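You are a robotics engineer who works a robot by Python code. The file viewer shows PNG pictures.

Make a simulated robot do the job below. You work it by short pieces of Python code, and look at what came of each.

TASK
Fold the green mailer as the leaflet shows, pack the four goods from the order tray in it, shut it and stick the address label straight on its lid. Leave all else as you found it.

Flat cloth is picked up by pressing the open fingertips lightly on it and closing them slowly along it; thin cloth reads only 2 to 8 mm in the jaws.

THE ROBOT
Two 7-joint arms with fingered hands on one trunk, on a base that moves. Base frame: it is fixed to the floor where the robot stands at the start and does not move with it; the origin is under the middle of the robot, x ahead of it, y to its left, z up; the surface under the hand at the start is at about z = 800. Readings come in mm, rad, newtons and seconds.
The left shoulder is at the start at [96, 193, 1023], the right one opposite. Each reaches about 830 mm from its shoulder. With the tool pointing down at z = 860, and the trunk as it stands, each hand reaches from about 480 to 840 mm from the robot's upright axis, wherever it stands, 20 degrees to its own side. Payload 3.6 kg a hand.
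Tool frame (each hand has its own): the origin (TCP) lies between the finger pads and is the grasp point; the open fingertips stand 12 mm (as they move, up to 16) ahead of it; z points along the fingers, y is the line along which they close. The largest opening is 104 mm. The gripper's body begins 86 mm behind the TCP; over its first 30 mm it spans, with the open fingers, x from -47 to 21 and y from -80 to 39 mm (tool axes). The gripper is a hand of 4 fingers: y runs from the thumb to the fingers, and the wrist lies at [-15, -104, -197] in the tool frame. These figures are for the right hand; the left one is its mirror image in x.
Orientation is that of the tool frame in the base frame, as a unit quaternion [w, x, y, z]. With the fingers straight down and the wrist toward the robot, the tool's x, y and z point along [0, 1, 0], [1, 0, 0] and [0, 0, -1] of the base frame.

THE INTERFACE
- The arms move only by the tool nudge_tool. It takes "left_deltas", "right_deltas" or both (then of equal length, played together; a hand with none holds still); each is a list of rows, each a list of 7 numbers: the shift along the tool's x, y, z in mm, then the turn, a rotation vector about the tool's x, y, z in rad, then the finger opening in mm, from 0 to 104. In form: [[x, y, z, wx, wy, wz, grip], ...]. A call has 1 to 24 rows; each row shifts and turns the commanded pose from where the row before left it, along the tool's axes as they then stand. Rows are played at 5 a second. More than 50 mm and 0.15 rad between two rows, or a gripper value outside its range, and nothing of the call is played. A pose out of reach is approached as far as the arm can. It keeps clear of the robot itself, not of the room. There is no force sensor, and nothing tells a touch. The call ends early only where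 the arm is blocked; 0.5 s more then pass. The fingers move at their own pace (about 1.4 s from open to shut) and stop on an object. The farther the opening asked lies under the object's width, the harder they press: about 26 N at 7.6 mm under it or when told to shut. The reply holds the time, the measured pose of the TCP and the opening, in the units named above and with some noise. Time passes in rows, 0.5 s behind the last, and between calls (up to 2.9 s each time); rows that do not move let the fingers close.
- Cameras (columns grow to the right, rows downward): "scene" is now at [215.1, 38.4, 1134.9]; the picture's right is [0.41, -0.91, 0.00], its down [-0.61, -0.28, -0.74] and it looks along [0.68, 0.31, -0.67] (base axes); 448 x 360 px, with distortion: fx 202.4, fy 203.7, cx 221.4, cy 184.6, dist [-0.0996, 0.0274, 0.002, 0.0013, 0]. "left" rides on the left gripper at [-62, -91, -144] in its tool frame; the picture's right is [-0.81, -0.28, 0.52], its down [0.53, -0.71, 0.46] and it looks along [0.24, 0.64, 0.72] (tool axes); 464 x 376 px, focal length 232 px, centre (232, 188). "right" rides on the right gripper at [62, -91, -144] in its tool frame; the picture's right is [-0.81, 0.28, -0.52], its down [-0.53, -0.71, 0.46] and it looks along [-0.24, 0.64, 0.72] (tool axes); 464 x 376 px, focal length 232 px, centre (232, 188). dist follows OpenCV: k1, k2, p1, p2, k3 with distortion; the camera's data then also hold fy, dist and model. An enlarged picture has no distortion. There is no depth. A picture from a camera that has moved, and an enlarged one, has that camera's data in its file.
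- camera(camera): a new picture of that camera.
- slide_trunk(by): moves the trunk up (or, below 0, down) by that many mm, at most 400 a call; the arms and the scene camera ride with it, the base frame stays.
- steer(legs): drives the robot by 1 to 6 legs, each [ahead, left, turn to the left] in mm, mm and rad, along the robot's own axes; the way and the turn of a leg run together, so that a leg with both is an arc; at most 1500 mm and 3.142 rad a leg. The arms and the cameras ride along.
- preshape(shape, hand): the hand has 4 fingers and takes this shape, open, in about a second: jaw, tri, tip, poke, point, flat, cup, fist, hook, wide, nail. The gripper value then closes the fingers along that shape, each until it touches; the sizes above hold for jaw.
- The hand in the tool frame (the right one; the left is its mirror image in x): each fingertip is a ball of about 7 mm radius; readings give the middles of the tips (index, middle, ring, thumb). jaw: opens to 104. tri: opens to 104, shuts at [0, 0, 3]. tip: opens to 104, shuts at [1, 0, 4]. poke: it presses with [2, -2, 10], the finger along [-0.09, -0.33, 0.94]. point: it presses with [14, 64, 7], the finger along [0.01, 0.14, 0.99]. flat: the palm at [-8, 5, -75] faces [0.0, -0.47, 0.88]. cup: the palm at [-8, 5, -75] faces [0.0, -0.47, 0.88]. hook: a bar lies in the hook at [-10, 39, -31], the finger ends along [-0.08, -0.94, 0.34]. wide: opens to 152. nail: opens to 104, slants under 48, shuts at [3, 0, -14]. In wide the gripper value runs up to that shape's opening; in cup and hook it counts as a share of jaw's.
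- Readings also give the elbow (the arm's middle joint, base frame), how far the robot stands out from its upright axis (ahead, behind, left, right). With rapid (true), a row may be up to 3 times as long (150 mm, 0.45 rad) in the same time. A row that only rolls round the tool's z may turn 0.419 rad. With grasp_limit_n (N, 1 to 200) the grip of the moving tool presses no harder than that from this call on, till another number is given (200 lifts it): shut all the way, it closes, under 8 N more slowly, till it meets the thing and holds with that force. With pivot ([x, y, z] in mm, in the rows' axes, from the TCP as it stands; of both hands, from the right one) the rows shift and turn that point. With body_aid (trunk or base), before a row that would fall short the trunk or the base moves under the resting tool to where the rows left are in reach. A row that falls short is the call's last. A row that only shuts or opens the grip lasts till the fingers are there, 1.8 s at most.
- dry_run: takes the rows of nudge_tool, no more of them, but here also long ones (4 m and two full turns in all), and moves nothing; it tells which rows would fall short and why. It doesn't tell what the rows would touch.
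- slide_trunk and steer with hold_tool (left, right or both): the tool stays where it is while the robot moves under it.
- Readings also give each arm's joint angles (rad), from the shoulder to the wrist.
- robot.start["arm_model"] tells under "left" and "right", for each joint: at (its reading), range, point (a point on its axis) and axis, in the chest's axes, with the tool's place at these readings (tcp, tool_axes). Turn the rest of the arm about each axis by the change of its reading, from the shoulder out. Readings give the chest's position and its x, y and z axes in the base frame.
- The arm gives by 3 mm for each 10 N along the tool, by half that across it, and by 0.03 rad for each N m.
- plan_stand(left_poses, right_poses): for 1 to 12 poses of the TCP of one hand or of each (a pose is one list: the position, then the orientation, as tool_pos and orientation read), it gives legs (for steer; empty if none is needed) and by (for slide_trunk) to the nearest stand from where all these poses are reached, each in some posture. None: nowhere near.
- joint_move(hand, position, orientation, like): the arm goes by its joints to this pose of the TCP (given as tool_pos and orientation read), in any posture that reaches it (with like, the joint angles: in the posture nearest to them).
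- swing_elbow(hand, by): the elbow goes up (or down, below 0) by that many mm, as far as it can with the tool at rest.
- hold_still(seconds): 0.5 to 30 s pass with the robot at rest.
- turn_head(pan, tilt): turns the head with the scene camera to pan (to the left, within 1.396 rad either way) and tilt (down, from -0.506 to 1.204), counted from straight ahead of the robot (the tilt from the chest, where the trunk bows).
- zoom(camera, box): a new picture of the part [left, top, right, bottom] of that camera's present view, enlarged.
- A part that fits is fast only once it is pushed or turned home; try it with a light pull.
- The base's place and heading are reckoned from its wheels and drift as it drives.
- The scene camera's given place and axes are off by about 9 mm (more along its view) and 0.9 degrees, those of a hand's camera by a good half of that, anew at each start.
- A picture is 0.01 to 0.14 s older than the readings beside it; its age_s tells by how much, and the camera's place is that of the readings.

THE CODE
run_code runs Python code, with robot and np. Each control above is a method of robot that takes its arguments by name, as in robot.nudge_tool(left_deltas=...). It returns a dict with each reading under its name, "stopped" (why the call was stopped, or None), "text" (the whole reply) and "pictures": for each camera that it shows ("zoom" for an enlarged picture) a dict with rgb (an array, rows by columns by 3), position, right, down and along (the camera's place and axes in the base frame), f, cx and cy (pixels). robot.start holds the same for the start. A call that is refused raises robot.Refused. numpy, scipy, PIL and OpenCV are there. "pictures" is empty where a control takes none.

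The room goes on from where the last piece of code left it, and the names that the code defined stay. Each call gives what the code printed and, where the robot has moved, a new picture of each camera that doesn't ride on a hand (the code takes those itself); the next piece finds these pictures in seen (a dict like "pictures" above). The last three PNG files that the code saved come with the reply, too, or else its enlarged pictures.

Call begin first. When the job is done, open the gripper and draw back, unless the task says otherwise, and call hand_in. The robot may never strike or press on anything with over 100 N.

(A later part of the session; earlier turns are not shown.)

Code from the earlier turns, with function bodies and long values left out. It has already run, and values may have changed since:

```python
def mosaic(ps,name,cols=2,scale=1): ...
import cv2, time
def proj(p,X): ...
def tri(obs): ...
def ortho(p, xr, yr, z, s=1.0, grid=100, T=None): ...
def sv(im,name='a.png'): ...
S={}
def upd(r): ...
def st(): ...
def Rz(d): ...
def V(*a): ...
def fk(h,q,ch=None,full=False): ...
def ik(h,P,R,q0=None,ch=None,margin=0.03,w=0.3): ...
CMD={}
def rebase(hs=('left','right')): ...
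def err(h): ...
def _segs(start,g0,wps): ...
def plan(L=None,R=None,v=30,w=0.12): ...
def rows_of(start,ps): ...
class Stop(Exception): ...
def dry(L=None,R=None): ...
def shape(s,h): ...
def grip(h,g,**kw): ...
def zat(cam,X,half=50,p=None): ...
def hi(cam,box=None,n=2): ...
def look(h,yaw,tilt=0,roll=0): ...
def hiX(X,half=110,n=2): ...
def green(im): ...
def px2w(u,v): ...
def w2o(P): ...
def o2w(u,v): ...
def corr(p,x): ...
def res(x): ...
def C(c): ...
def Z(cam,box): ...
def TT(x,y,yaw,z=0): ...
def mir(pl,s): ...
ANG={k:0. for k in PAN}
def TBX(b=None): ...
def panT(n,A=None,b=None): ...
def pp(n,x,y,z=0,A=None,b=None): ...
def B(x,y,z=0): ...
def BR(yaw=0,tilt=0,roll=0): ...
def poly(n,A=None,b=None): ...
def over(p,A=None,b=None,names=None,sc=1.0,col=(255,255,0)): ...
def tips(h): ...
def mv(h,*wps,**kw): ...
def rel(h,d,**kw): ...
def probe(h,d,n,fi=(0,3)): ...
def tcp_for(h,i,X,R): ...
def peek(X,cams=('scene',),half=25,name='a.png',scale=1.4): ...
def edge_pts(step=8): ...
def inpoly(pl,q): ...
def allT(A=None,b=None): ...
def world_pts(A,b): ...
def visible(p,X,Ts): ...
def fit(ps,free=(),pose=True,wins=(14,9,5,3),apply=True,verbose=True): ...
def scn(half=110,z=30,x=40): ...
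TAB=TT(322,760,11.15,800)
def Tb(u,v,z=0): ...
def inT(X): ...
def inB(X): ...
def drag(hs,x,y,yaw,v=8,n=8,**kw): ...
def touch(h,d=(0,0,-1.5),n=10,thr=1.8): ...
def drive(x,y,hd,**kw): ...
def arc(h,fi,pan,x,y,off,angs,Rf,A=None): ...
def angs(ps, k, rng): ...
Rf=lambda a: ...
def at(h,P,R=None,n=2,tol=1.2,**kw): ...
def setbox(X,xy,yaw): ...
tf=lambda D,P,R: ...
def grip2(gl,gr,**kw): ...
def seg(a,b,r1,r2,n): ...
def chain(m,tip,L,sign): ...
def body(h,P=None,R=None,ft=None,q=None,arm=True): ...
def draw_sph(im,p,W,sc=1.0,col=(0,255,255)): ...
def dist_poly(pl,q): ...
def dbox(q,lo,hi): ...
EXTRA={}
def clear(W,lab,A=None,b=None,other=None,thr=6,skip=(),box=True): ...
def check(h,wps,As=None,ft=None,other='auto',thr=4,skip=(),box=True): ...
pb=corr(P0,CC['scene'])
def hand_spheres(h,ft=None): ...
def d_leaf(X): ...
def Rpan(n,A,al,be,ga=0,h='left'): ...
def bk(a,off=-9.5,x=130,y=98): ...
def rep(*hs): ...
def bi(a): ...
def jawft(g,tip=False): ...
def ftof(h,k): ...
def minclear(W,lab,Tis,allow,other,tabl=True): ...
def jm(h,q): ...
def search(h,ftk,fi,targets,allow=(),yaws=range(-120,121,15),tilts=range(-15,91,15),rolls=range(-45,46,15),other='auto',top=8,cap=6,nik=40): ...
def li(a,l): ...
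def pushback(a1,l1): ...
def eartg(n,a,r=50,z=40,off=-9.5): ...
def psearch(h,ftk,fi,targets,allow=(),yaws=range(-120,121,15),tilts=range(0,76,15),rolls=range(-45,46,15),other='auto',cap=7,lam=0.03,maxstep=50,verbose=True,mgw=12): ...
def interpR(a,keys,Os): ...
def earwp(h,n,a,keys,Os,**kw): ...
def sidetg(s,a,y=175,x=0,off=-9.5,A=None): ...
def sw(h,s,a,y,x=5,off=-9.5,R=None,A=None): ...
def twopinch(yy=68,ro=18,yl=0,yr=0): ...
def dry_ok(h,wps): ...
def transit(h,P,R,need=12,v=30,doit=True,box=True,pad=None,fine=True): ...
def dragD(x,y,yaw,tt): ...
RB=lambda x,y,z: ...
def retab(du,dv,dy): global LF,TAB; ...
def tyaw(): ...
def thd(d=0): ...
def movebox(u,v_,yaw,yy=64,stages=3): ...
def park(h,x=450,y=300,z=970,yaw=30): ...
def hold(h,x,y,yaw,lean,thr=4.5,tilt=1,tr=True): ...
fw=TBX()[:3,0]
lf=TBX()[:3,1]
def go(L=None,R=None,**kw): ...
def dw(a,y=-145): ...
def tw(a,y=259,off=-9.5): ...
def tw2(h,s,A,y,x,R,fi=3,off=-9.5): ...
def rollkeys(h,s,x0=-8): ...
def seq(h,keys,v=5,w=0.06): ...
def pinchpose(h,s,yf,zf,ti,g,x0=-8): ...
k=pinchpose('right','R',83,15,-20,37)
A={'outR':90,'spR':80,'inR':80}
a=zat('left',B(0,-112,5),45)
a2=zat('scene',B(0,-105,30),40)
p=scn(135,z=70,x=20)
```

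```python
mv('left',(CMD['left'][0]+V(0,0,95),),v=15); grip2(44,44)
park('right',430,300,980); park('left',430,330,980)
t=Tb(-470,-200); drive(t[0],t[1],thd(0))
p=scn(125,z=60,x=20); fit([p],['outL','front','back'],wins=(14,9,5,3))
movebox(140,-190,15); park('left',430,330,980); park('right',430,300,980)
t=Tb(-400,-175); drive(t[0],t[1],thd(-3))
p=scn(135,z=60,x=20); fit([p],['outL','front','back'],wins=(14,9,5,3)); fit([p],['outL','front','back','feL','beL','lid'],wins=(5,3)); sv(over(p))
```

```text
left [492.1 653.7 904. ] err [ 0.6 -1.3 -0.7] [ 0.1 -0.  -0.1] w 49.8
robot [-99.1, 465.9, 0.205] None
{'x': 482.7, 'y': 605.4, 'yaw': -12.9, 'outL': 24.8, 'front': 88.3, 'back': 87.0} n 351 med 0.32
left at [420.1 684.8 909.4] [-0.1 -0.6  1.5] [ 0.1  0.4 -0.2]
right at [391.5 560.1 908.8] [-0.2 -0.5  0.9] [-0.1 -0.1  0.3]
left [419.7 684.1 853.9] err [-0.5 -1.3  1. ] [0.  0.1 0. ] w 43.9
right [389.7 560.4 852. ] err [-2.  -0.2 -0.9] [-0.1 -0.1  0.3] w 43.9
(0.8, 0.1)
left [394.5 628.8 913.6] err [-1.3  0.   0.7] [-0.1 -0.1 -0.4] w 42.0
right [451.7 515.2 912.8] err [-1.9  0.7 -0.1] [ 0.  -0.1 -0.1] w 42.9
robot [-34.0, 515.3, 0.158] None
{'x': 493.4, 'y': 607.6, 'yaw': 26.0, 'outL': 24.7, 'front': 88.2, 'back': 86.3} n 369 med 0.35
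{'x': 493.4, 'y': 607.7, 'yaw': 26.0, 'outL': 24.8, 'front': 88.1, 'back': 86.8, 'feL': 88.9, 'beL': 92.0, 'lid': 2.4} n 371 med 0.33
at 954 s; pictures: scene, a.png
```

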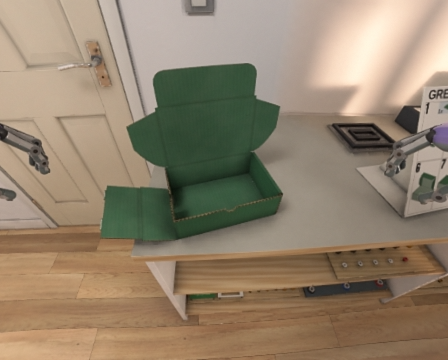

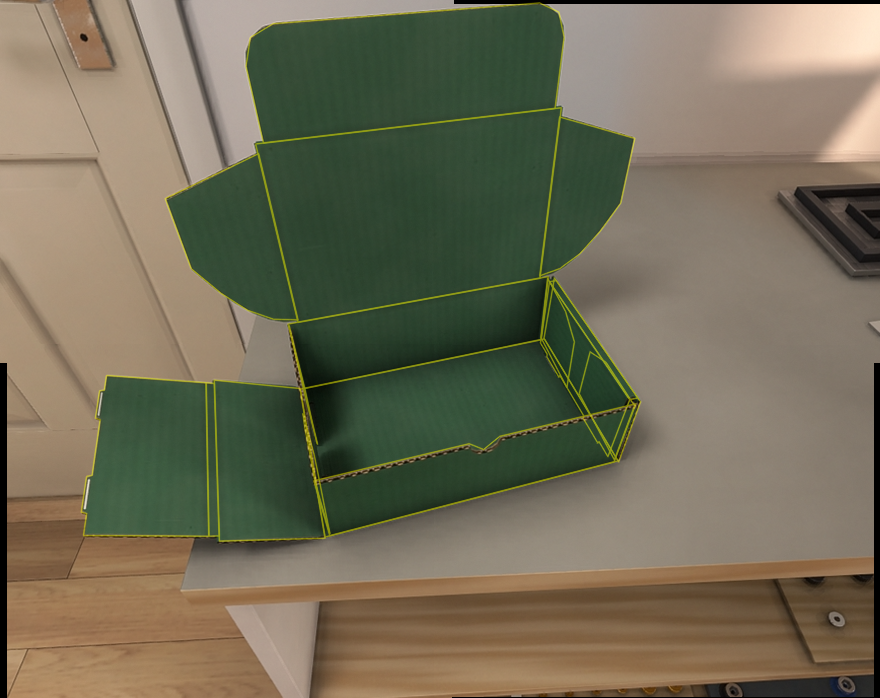

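```python
fw=TBX()[:3,0]; lf=TBX()[:3,1]; ANG.update(beR=90,feR=90)
grip('right',50); hold('right',-8,-80,80,10,thr=5)
shape('nail','left'); grip('left',50)
R=BR(-90,22,5)
def tl(a,y=257,off=-9.5,b=0): return tw2('left','L',{'outL':a,'spL':b,'inL':b},y,-12,R,3,off)
W0=[tl(25,290,0),tl(25,282,-17),tl(25,258,-17)]
check('left',W0,thr=6); check('left',[tl(a,b=7) for a in(40,65,92)],[{'outL':a,'spL':7,'inL':7} for a in(40,65,92)])
q=S['left_joint angles']
for w_ in W0+[tl(92)]: q,e=ik('left',*w_,q); print(q.round(2))
```

```text
[array([ -2., -15.,  13.]), array([ 15., -18.,  16.]), array([ 29., -21.,  22.]), array([ -8., -80.,  13.])]
0  {}
1  {}
right at [512.6 564.5 908.6] [0.8 0.6 0.3] [ 0.2  0.1 -0.2]
right [510.8 562.9 819.9] err [-1.  -1.   1.6] [ 0.3  0.3 -0.3] w 48.6
right touch 1.6 [1.7, 2.2, 3.6, 4.8, 6.2, 6.8] tips z [811.7 815.2 821.  812.5] cmd [511.8 563.9 809.3]
0  {}
1  {}
2  {}
0  {'t3-inL': 0.0}
1  {'t3-inL': -0.0}
2  {'t3-inL': 0.0}
[ 1.1   1.41 -0.69  1.94  2.29 -0.81 -1.24]
[ 1.01  1.38 -0.63  1.92  2.26 -0.81 -1.27]
[ 1.04  1.31 -0.65  1.93  2.16 -0.79 -1.18]
[ 1.5   0.98 -0.81  2.01  1.7  -0.92 -0.5 ]
at 965 s; pictures: scene
```

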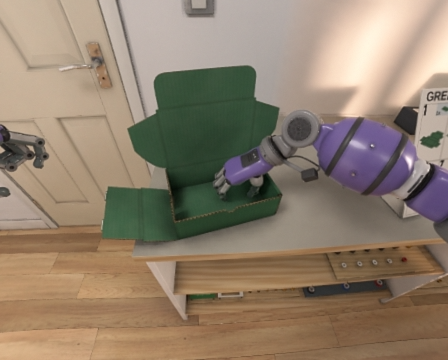

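```python
transit('left',*W0[0]); mv('left',*W0[1:],v=10)
wp=[tl(a,b=np.interp(a,[25,50],[0,7])) for a in np.linspace(25,92,16)]
mv('left',*wp); rep()
p=scn(135,z=70,x=20); ANG.update(outL=88,spL=7,inL=7); fit([p],['outL','inL','back','front'],wins=(9,5,3)); sv(over(p))
peek(B(0,115,50),('right','scene'),half=45,name='b.png',scale=1.4)
mv('left',tl(80),tl(70),tl(58),tl(52,257,-22)); mv('left',(CMD['left'][0]+lf*45+V(0,0,30),),v=20)
p=scn(135,z=70,x=20); ANG.update(spL=0,inL=0); angs([p],'outL',np.arange(40,90,1.)); fit([p],['outL','inL','back','front'],wins=(7,5,3))
```

```text
left at [379.8 817.3 874.3] [ 0.7 -0.3  0.4] [-0.2 -0.  -0. ]
left [388.9 798.2 845.6] err [0.3 0.3 0.6] [-0.1  0.1  0.2] w 50.1
left [452.8 668.5 940.6] err [-0.1  0.4  0.2] [-0.2 -0.1  0.2] w 50.0
left err [-0.1  0.4  0.2] [-0.2 -0.1  0.2] tips [[-12.0, 47.0, 162.0], [-5.0, 94.0, 181.0], [10.0, 100.0, 189.0], [-11.0, 108.0, 139.0]]
right err [0.8 1.3 7.2] [-0.4 -0.3 -0.4] tips [[-1.0, -14.0, 11.0], [16.0, -18.0, 14.0], [31.0, -21.0, 20.0], [-7.0, -80.0, 11.0]]
{'x': 493.1, 'y': 607.6, 'yaw': 26.0, 'outL': 93.4, 'inL': -1.9, 'back': 86.6, 'front': 88.4} n 234 med 0.33
left [403.2 769.7 897.4] err [1.  0.2 0.2] [ 0.2 -0.2  0.1] w 50.3
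left [383.  808.9 928.4] err [ 0.5 -1.1  1.2] [ 0.2 -0.3  0.3] w 50.3
outL 56.0 score 12.2 median 2.7
{'x': 493.5, 'y': 607.5, 'yaw': 26.0, 'outL': 55.6, 'inL': 0.6, 'back': 86.7, 'front': 88.2} n 319 med 0.28
at 977 s; pictures: scene, a.png, b.png
```

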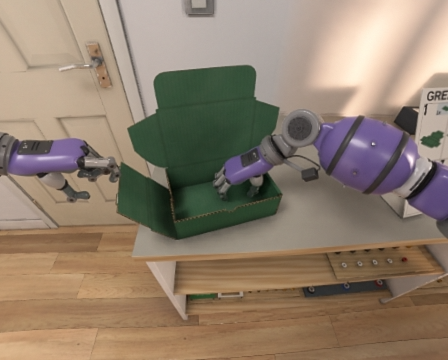

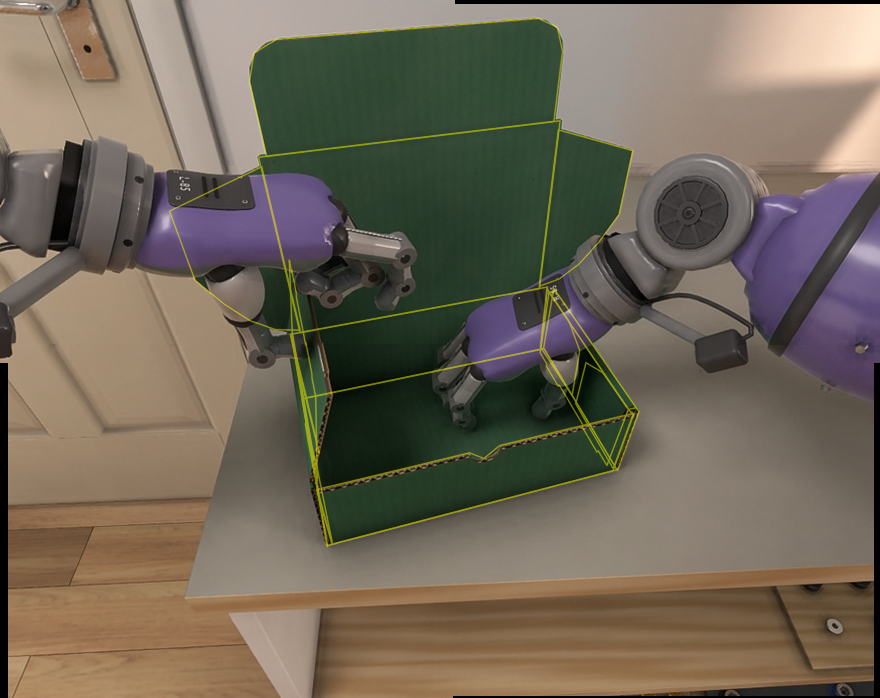

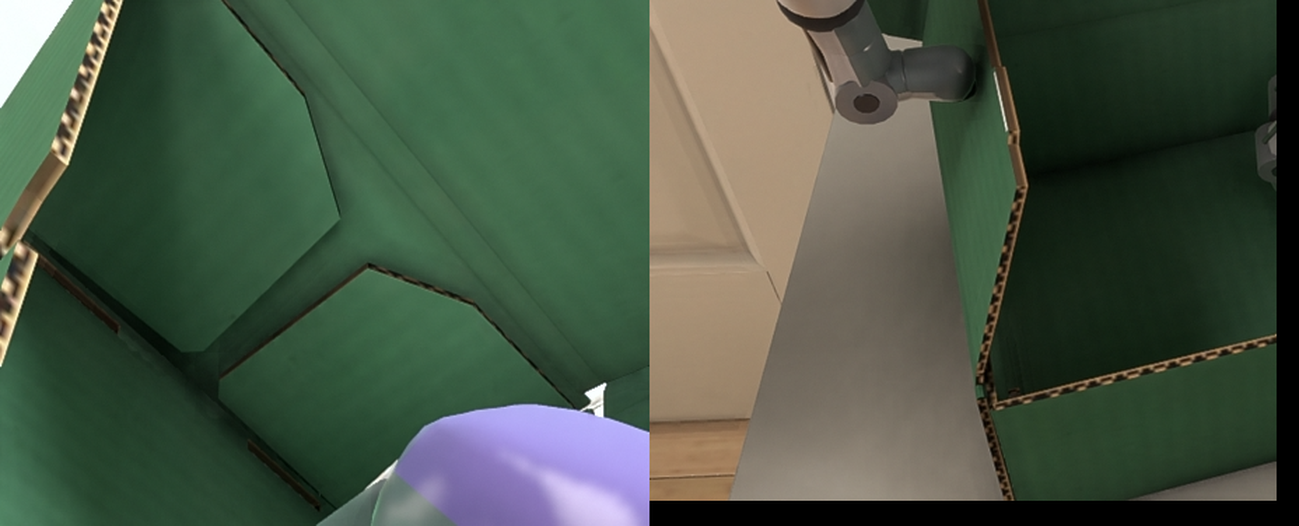

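```python
shape('jaw','left'); grip('left',56)
RK=rollkeys('left','L'); q=S['left_joint angles']; oth=body('right')[0]
for P_,R_,g,A,ti in RK[2:11:2]:
    q,e=ik('left',P_,R_,q); W,lab=body('left',P_,R_,hand_spheres('left',ftof('left',jawft(g))),q)
    print(round(A['outL']),A['spL']*2,'g %.0f tilt %.0f ik %.0f q6 %.2f'%(g,ti,e,q[5]),clear(W,lab,A,other=oth,thr=0))
k0=RK[0]
transit('left',k0[0]+lf*34,k0[1])
mv('left',*seq('left',RK[:6]),grasp_limit_n=20); rep('left'); a=zat('right',B(0,100,50),70)
mv('left',*seq('left',RK[6:10],v=4)); rep(); print(S['left_width'])
mosaic([a,zat('right',B(0,100,40),70),zat('scene',B(0,100,50),45)],'a.png',cols=3,scale=1.2)
```

```text
90 15.0 g 56 tilt 45 ik 0 q6 -0.77 {'t0-inL': -0.3, 't1-inL': -0.5}
90 55.0 g 68 tilt 43 ik 0 q6 -0.75 {'t0-inL': -0.3, 't1-inL': -0.5}
90 90.0 g 67 tilt 34 ik 0 q6 -0.78 {'t0-inL': -0.3, 't1-inL': -0.5}
90 120.0 g 55 tilt 17 ik 0 q6 -0.94 {'t0-inL': -0.4, 't1-inL': -0.5}
90 148.0 g 38 tilt 4 ik 0 q6 -1.11 {'t0-inL': -0.4, 't1-inL': -0.5}
left at [363.9 843.4 877. ] [ 0.   0.6 -0.1] [ 0.2 -0.2 -0.1]
left [436.8 692.6 876.4] err [ 0.  -0.6  0.1] [-0.4 -0.4 -0. ] w 75.6
left err [ 0.  -0.6  0.1] [-0.4 -0.4 -0. ] tips [[-20.0, 66.0, 100.0], [-2.0, 63.0, 102.0], [13.0, 66.0, 103.0], [-14.0, 133.0, 43.0]]
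left [438.2 688.9 845.9] err [ 0.2 -1.8  1.7] [-0.1  0.1 -0. ] w 42.9
left err [ 0.2 -1.8  1.7] [-0.1  0.1 -0. ] tips [[-20.0, 69.0, 44.0], [-2.0, 67.0, 46.0], [12.0, 71.0, 48.0], [-15.0, 123.0, 37.0]]
right err [1.6 0.1 6.9] [-0.4 -0.4 -0.4] tips [[-1.0, -15.0, 10.0], [16.0, -19.0, 14.0], [31.0, -22.0, 20.0], [-7.0, -82.0, 11.0]]
42.9
at 996 s; pictures: scene, a.png
```

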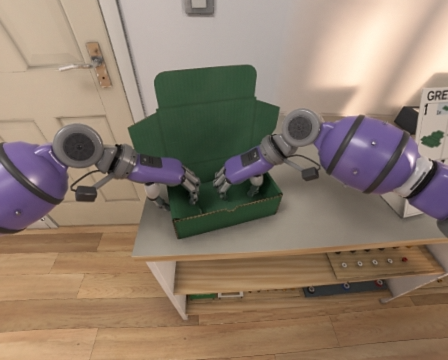

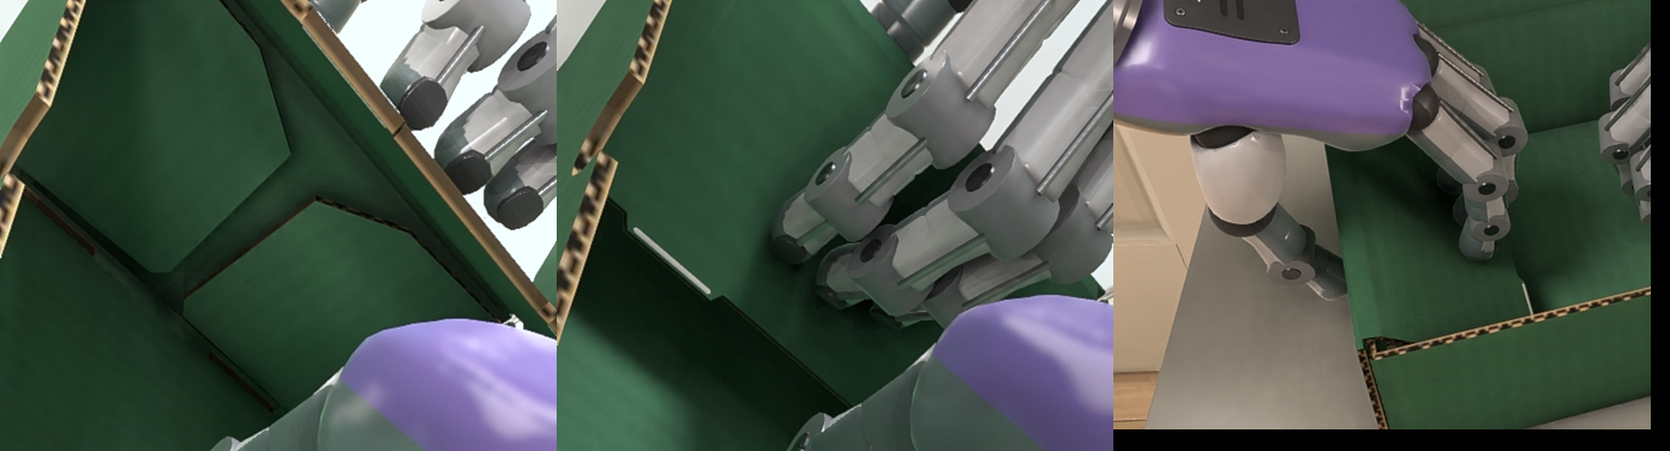

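```python
k=pinchpose('left','L',80,18,-18,38)
mv('left',*seq('left',[RK[10],(k[0],k[1],38)],v=3,w=0.05)); rep('left'); print(S['left_width'])
k=pinchpose('left','L',83.5,16,-20,37); mv('left',k[:2],v=2,quiet=True); rep('left')
for g,dy in [(30,1.0),(23,3.5),(16,3.5),(6,1.5)]:
    mv('left',(CMD['left'][0]+lf*dy,None,g),(None,None,g),(None,None,g),quiet=True,grasp_limit_n=200); print(g,S['left_width'],end=' '); rep('left')
mosaic([zat('right',B(0,105,15),60),zat('scene',B(0,105,30),35)],'a.png',scale=1.4)
```

```text
left [436.7 693.7 829.9] err [ 0.5 -0.6 -1. ] [-0.2 -0.3 -0. ] w 41.6
left err [ 0.5 -0.6 -1. ] [-0.2 -0.3 -0. ] tips [[-20.0, 78.0, 16.0], [-2.0, 77.0, 16.0], [14.0, 75.0, 20.0], [-14.0, 130.0, 33.0]]
41.6
left err [ 1.1 -0.4 -0.4] [-0.  -0.   0.1] tips [[-19.0, 80.0, 15.0], [-1.0, 80.0, 14.0], [15.0, 78.0, 18.0], [-13.0, 132.0, 34.0]]
30 32.3 left err [ 1.5 -1.2 -0.1] [-0.6 -0.2 -0.1] tips [[-19.0, 83.0, 16.0], [-3.0, 82.0, 16.0], [16.0, 84.0, 21.0], [-13.0, 125.0, 33.0]]
23 26.8 left err [-0.3 -1.6 -0.1] [-0.3 -0.2 -0.1] tips [[-20.0, 92.0, 18.0], [-4.0, 91.0, 19.0], [12.0, 92.0, 23.0], [-14.0, 123.0, 32.0]]
16 15.1 left err [-0.9 -0.7 -0.1] [-0.2 -0.1  0.1] tips [[-21.0, 103.0, 20.0], [-3.0, 102.0, 22.0], [12.0, 101.0, 25.0], [-15.0, 123.0, 31.0]]
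6 11.7 left err [-0.6 -1.9 -0.3] [-0.3 -0.2 -0.1] tips [[-21.0, 104.0, 22.0], [-3.0, 104.0, 21.0], [14.0, 103.0, 24.0], [-14.0, 123.0, 30.0]]
at 1005 s; pictures: scene, a.png
```

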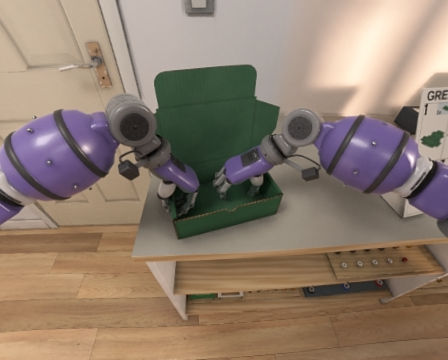

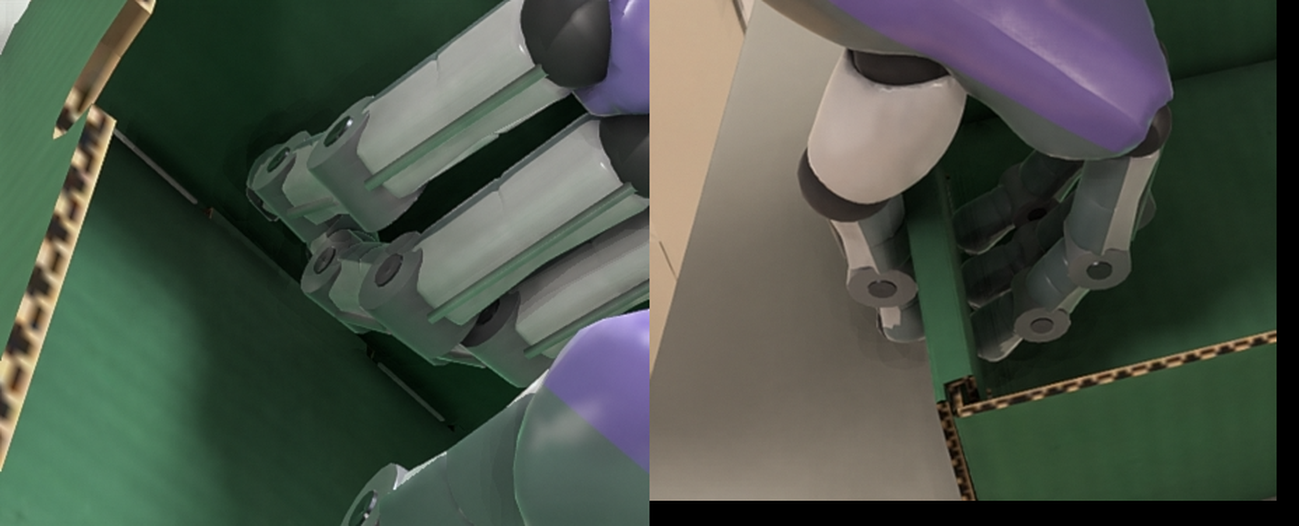

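```python
mv('left',(None,None,40),(None,None,40),(None,None,40),(None,None,40),quiet=True)
mv('left',(CMD['left'][0]+V(0,0,30),BR(-90,-5)),(CMD['left'][0]+V(0,0,95)-fw*10,BR(-80,0)),v=10)
ANG.update(outL=90,spL=90,inL=90)
a=zat('right',B(0,112,5),45)
mv('right',(CMD['right'][0]+V(0,0,100),),v=15)
park('left',430,330,980); park('right',430,300,980)
p=scn(125,z=70,x=20); fit([p],['outL','outR','back','front','lid'],wins=(7,5,3)); sv(over(p,sc=1.0),'a.png')
mosaic([a,zat('scene',B(0,0,40),70)],'b.png',scale=1.6)
```

```text
left [421.6 699.3 924.3] err [-0.3 -1.5 -0.2] [-0.2 -0.1  0.1] w 40.4
right [511.4 563.9 909.1] err [-0.4 -0.  -0.2] [ 0.  -0.1 -0.4] w 50.0
{'x': 493.1, 'y': 607.0, 'yaw': 26.2, 'outL': 91.3, 'outR': 89.2, 'back': 86.7, 'front': 88.2, 'lid': 2.9} n 336 med 0.5
at 1017 s; pictures: scene, a.png, b.png
```

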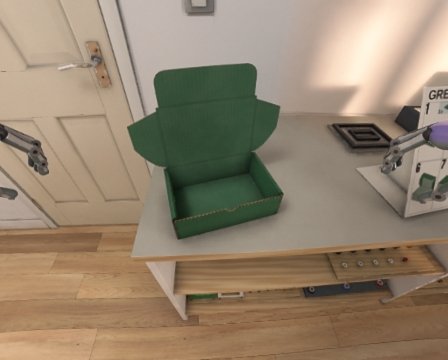

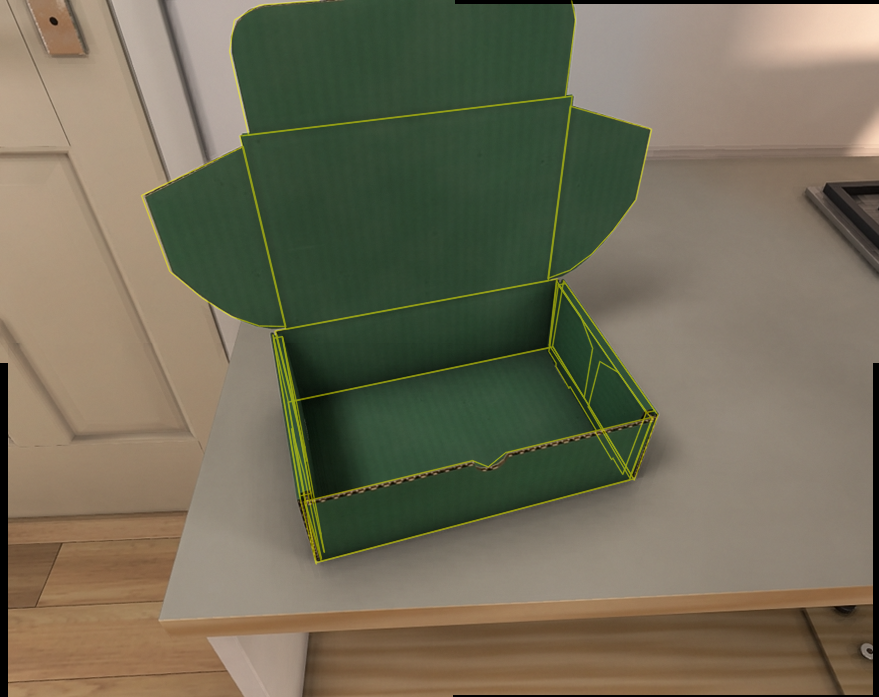

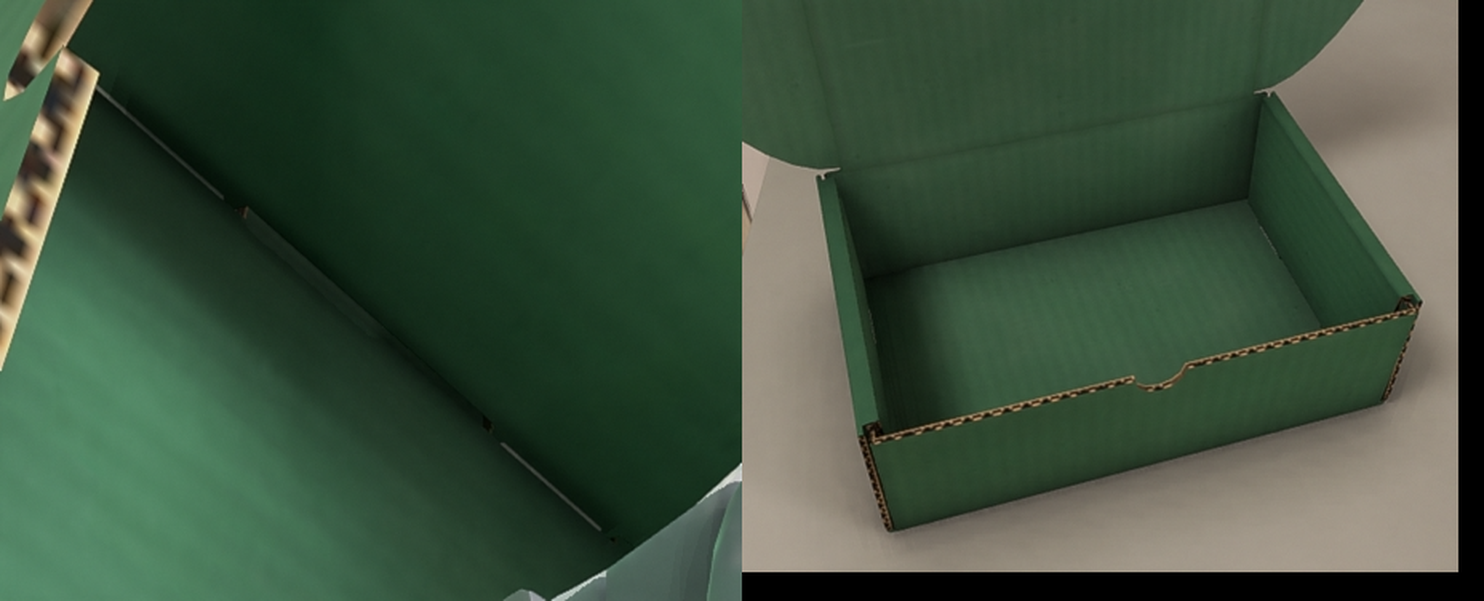

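```python
BOXT=np.linalg.inv(TAB)@TBX(); print(BOXT[:3,3])
upd(robot.steer(legs=[[-120,0,0]])); upd(robot.slide_trunk(by=170)); rebase(); st()
t=Tb(-560,-950); drive(t[0],t[1],thd(0))
upd(robot.turn_head(pan=-0.75,tilt=0.85)); pA=hi('scene'); sv(cv2.resize(pA['rgb'],None,fx=1.4,fy=1.4),'a.png')
sv(ortho(pA,(-900,700),(-2300,-700),-800,0.6,100,TAB),'b.png')
sv(ortho(pA,(-900,700),(-2300,-700),0,0.7,100,TAB),'c.png')
```

```text
[ 138.181 -189.744    1.457]
time 1021.8; stopped None; left_tool_pos [218.1, 888.1, 1148.6]; left_orientation [0.072, 0.822, 0.564, 0.046]; left_width 40.4; right_tool_pos [318.0, 268.5, 1150.0]; right_orientation [0.038, 0.43, 0.899, 0.078]; right_width 50.0; robot x, y, heading [-155.2, 498.0, 0.158]; chest position [-135.8, 501.6, 1272.2]; trunk travel left (down, up) [-493.0, 43.0]; 
robot [-33.6, -288.9, 0.225] None
at 1031 s; pictures: scene, a.png, b.png, c.png
```

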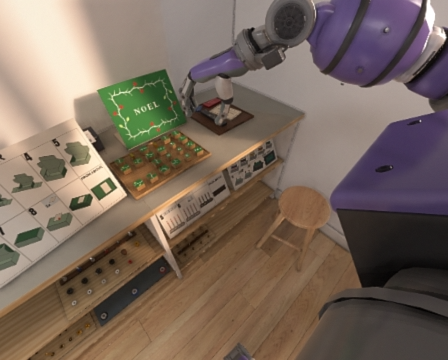

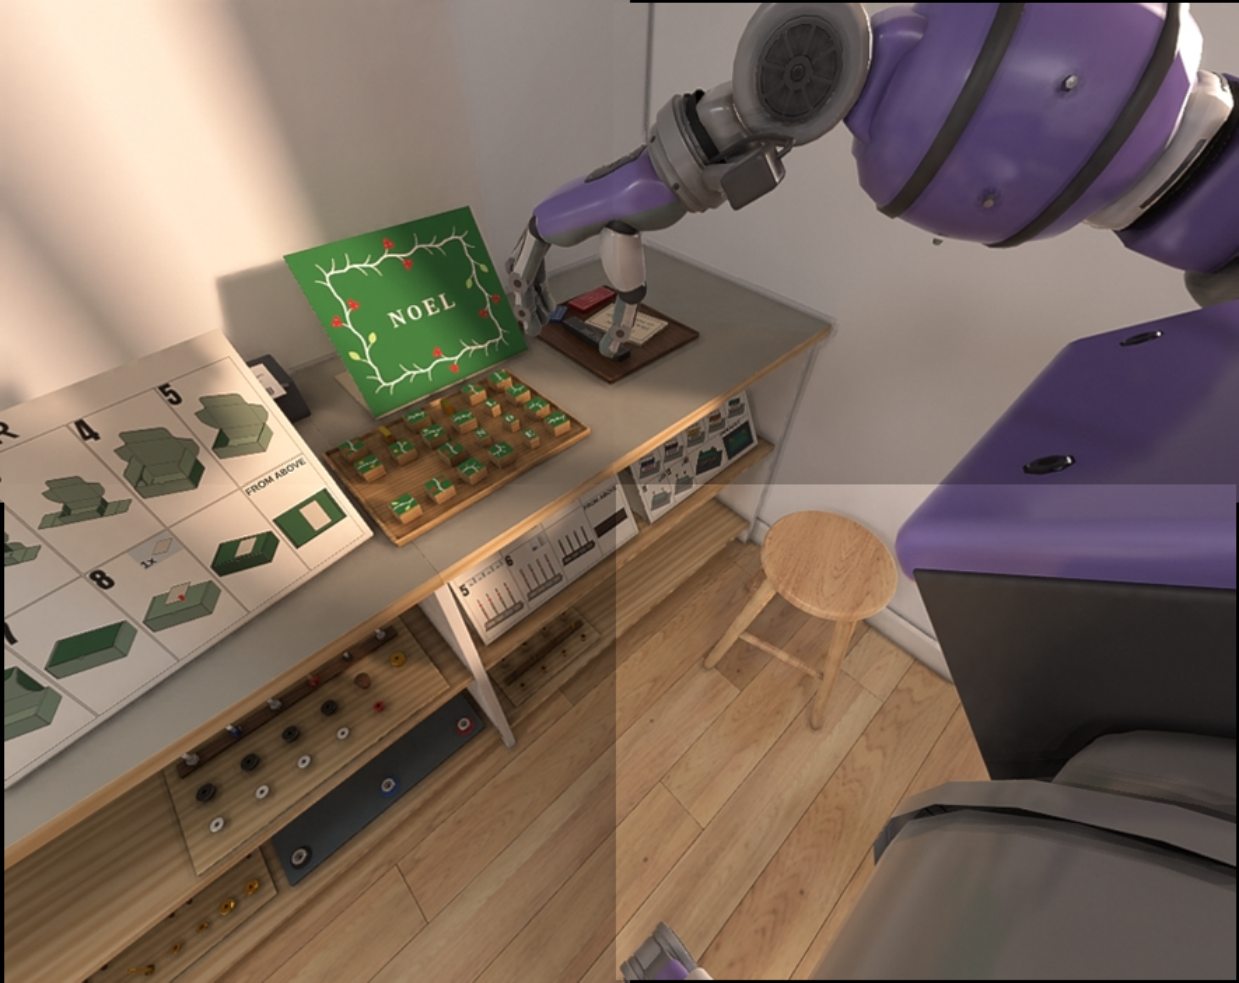

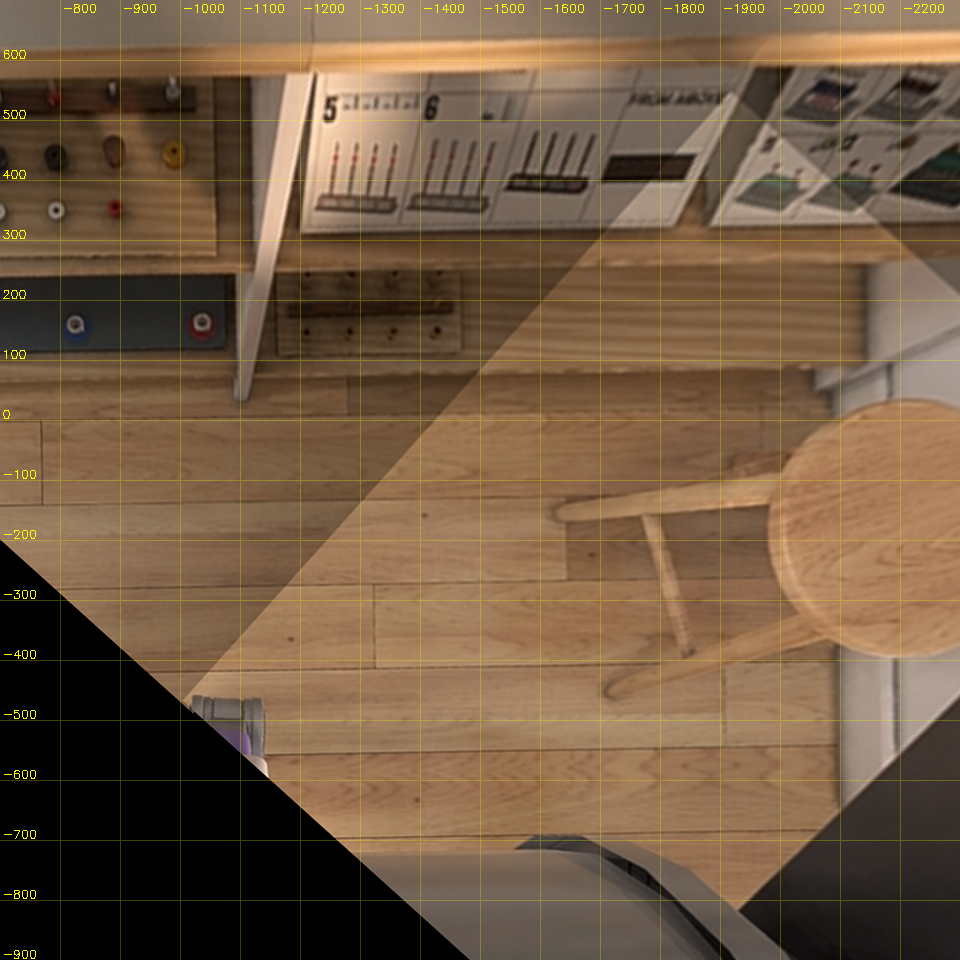

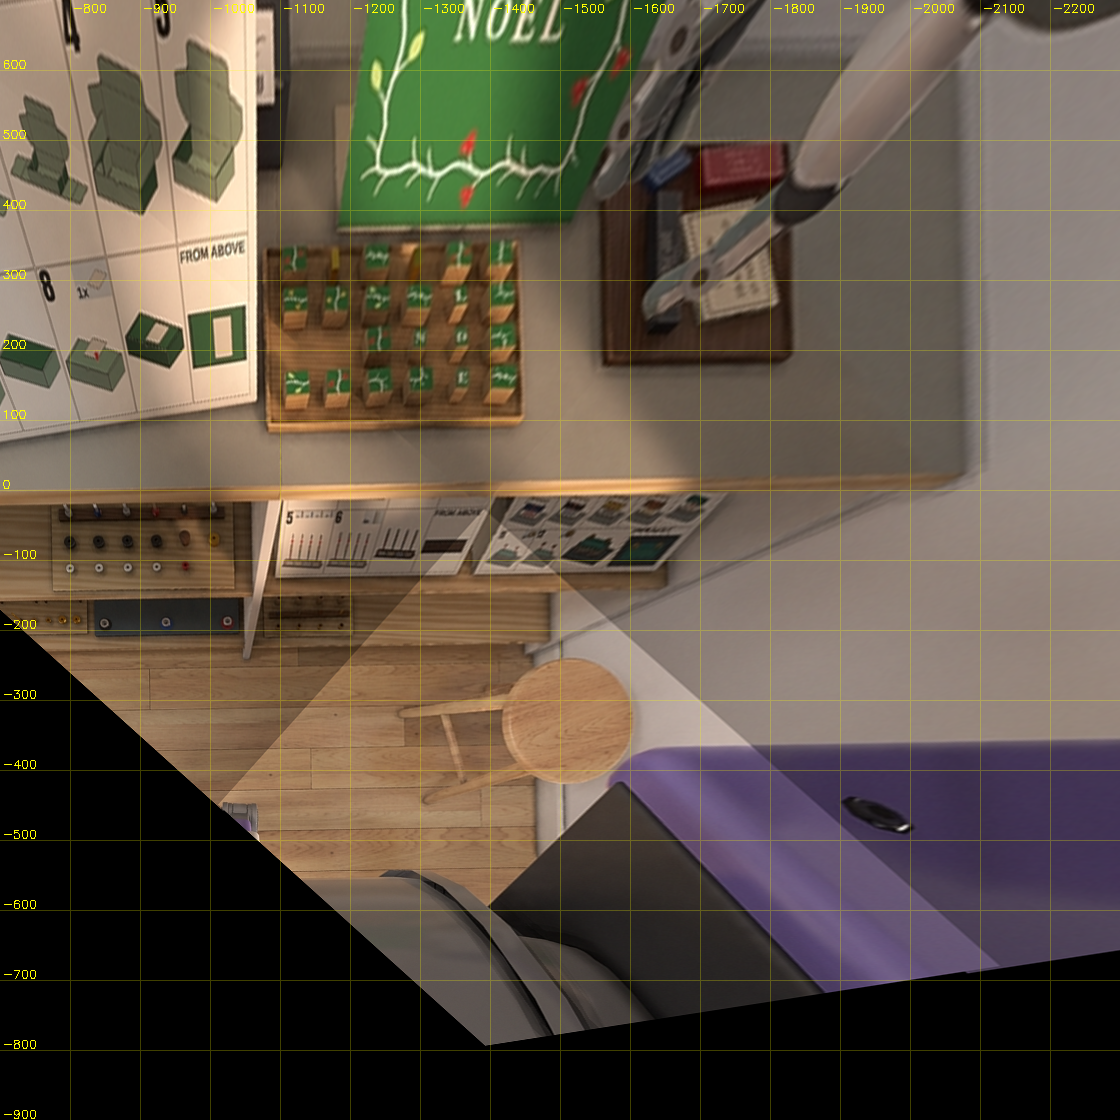

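```python
upd(robot.steer(legs=[[-150,0,0]])); upd(robot.slide_trunk(by=-230)); rebase(); st()
hdg=np.degrees(S['robot x, y, heading'][2])
transit('left',RB(330,420,950),look(0,hdg-95,10),box=False,fine=False)
pl=hi('left'); upd(robot.turn_head(pan=0,tilt=1.2)); ph=hi('scene')
def rgrid(p):
    im=p['rgb'].copy()
    for x in (0,100,200,300):
        pts=np.array([RB(x,0,z) for z in np.arange(0,1200,50)]); uv=proj(p,pts); uv=uv[np.isfinite(uv).all(1)&(np.abs(uv)<3000).all(1)]
        if len(uv)>1: cv2.polylines(im,[uv.astype(np.int32)],False,(255,255,0),1)
        for z in (0,400,800):
            u_=proj(p,RB(x,0,z))
            if np.isfinite(u_).all() and np.abs(u_).max()<3000: cv2.putText(im,'%d,%d'%(x,z),tuple(map(int,u_)),0,0.45,(255,0,0),1)
    return im
mosaic([rgrid(pl),rgrid(ph)],'a.png')
```

```text
time 1036.5; stopped None; left_tool_pos [165.5, 93.4, 919.4]; left_orientation [0.071, 0.802, 0.591, 0.05]; left_width 40.4; right_tool_pos [307.4, -518.2, 921.8]; right_orientation [0.038, 0.399, 0.913, 0.081]; right_width 50.0; robot x, y, heading [-178.5, -320.2, 0.221]; chest position [-104.6, -304.5, 1045.7]; trunk travel left (down, up) [-260.0, 276.0];
at 1041 s; pictures: scene, a.png
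```

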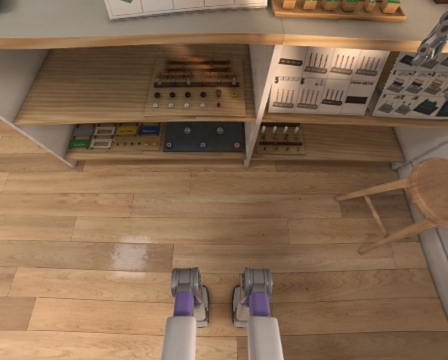

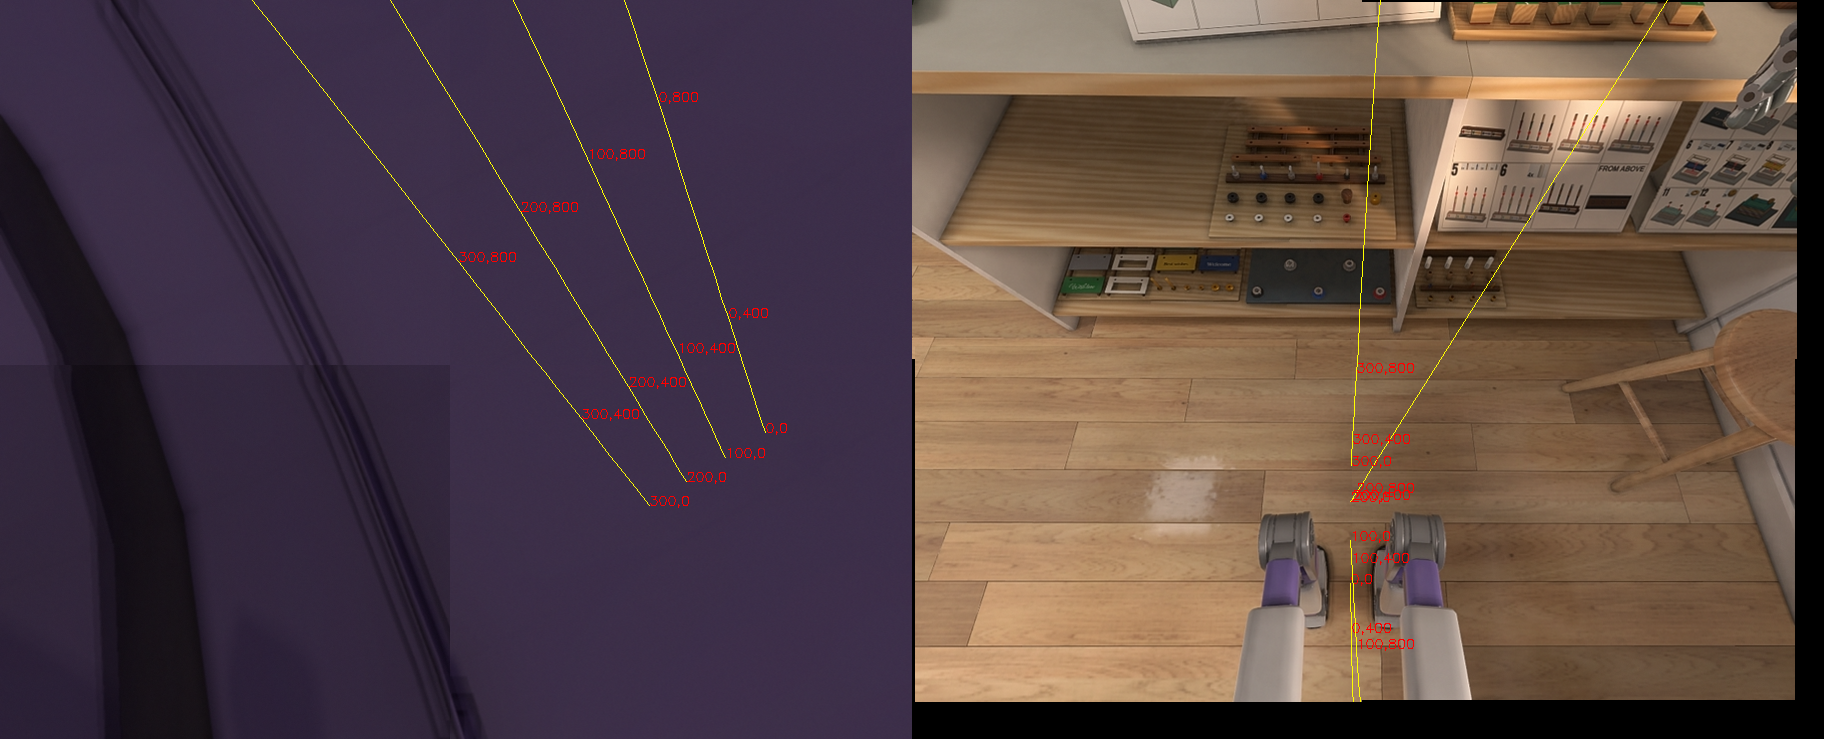

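```python
def inR(X):
    x,y,h_=S['robot x, y, heading']; return Rz(-np.degrees(h_))@(np.array(X)-V(x,y,0))
for q in ([0.0,0.45,0,1.0,0,-0.5,0],[-0.2,0.5,0,1.3,0,-0.7,0],[-0.3,0.5,-0.3,1.4,0.3,-0.9,0]):
    P,R,pts=fk('left',q,full=True); print(q,inR(P).round(),inR(pts[3]).round(),inR(pts[5]).round(),(Rz(-hdg)@R)[:,2])
print(S['left_joint angles'],S['right_joint angles'])
```

```text
[0.0, 0.45, 0, 1.0, 0, -0.5, 0] [-20. 483. 323.] [-51. 327. 790.] [ 36. 406. 525.] [-0.644  0.429 -0.634]
[-0.2, 0.5, 0, 1.3, 0, -0.7, 0] [-50. 475. 372.] [-92. 341. 828.] [ 22. 392. 566.] [-0.679  0.478 -0.557]
[-0.3, 0.5, -0.3, 1.4, 0.3, -0.9, 0] [-186.  313.  396.] [-115.  333.  846.] [-43. 298. 568.] [-0.89   0.24  -0.389]
[1.653, 1.717, -0.813, 1.604, 2.501, -1.833, -1.525] [1.29, 1.943, -0.609, 2.29, 1.894, -0.618, -0.072]
at 1041 s; pictures: none, as the robot has not moved
```

```python
for ua,ub in [((284,255),(289,98)),((470,206),(348,97)),((218,331),(281,120))]:
    X,r_=tri([(pA,np.array(ua)/1.4),(pb,ub)]); print(inT(X).round(),r_)
def tq(X): Ti=np.linalg.inv(TAB); return X@Ti[:3,:3].T+Ti[:3,3]
def d_noel(X):
    q=tq(X)-V(370,0,0); e=V(150,0,275)/np.hypot(150,275); n=V(-275,0,150)/np.hypot(150,275)
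    return dbox(np.c_[q@e,q[:,1],q@n],(0,-1525,-40),(315,-1180,0))
EXTRA['noel']=d_noel; EXTRA['stamps']=lambda X: dbox(tq(X),(85,-1450,0),(355,-1080,35)); EXTRA['rwall']=lambda X: tq(X)[:,1]+2085
def drive_safe(u,v_,d,m=25):
    x0,y0,h0=S['robot x, y, heading']; t=Tb(u,v_); h1=thd(d); W=np.vstack([body('left')[0],body('right')[0]]); worst=(1e3,'')
    for (x,y,h_) in [(x0+(t[0]-x0)*k,y0+(t[1]-y0)*k,h0) for k in np.linspace(0,1,25)]+[(t[0],t[1],h0+(h1-h0)*k) for k in np.linspace(0,1,5)]:
        X=(W[:,:3]-V(x0,y0,0))@Rz(np.degrees(h_-h0)).T+V(x,y,0); W2=np.c_[X,W[:,3]]
        mm=minclear(W2,np.array(['x']*len(W2)),{n:np.linalg.inv(T) for n,T in allT().items()},(),None)
        if mm[0]<worst[0]: worst=mm
    print('drive clearance',worst)
    if worst[0]<m: raise Stop('drive')
    drive(t[0],t[1],h1)
upd(robot.turn_head(pan=-0.2,tilt=0.8))
transit('left',RB(400,340,1060),look(0,hdg-25,30),fine=False); transit('right',RB(470,-200,1020),look(0,hdg+5,15),fine=False)
drive_safe(-480,-1370,-12); drive_safe(-320,-1385,-12)
p=hi('scene'); sv(p['rgb'],'a.png'); pR=hi('right'); sv(pR['rgb'],'b.png'); sv(ortho(p,(-60,650),(-2150,-1300),0,1.3,50,TAB),'c.png')
```

```text
[  425. -1167.   266.] [0.8985752171958372, 0.8985752171960478]
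[  401. -1455.   272.] [1.6470475668640585, 1.6470475668638005]
[  226. -1038.   279.] [1.757455451474202, 1.7574554514740677]
drive clearance (np.float64(197.42741557282275), 'x-stamps')
robot [132.5, -677.9, 0.006] None
drive clearance (np.float64(105.44309279938292), 'x-leaflet')
robot [286.0, -658.0, 0.004] None
at 1054 s; pictures: scene, a.png, b.png, c.png
```

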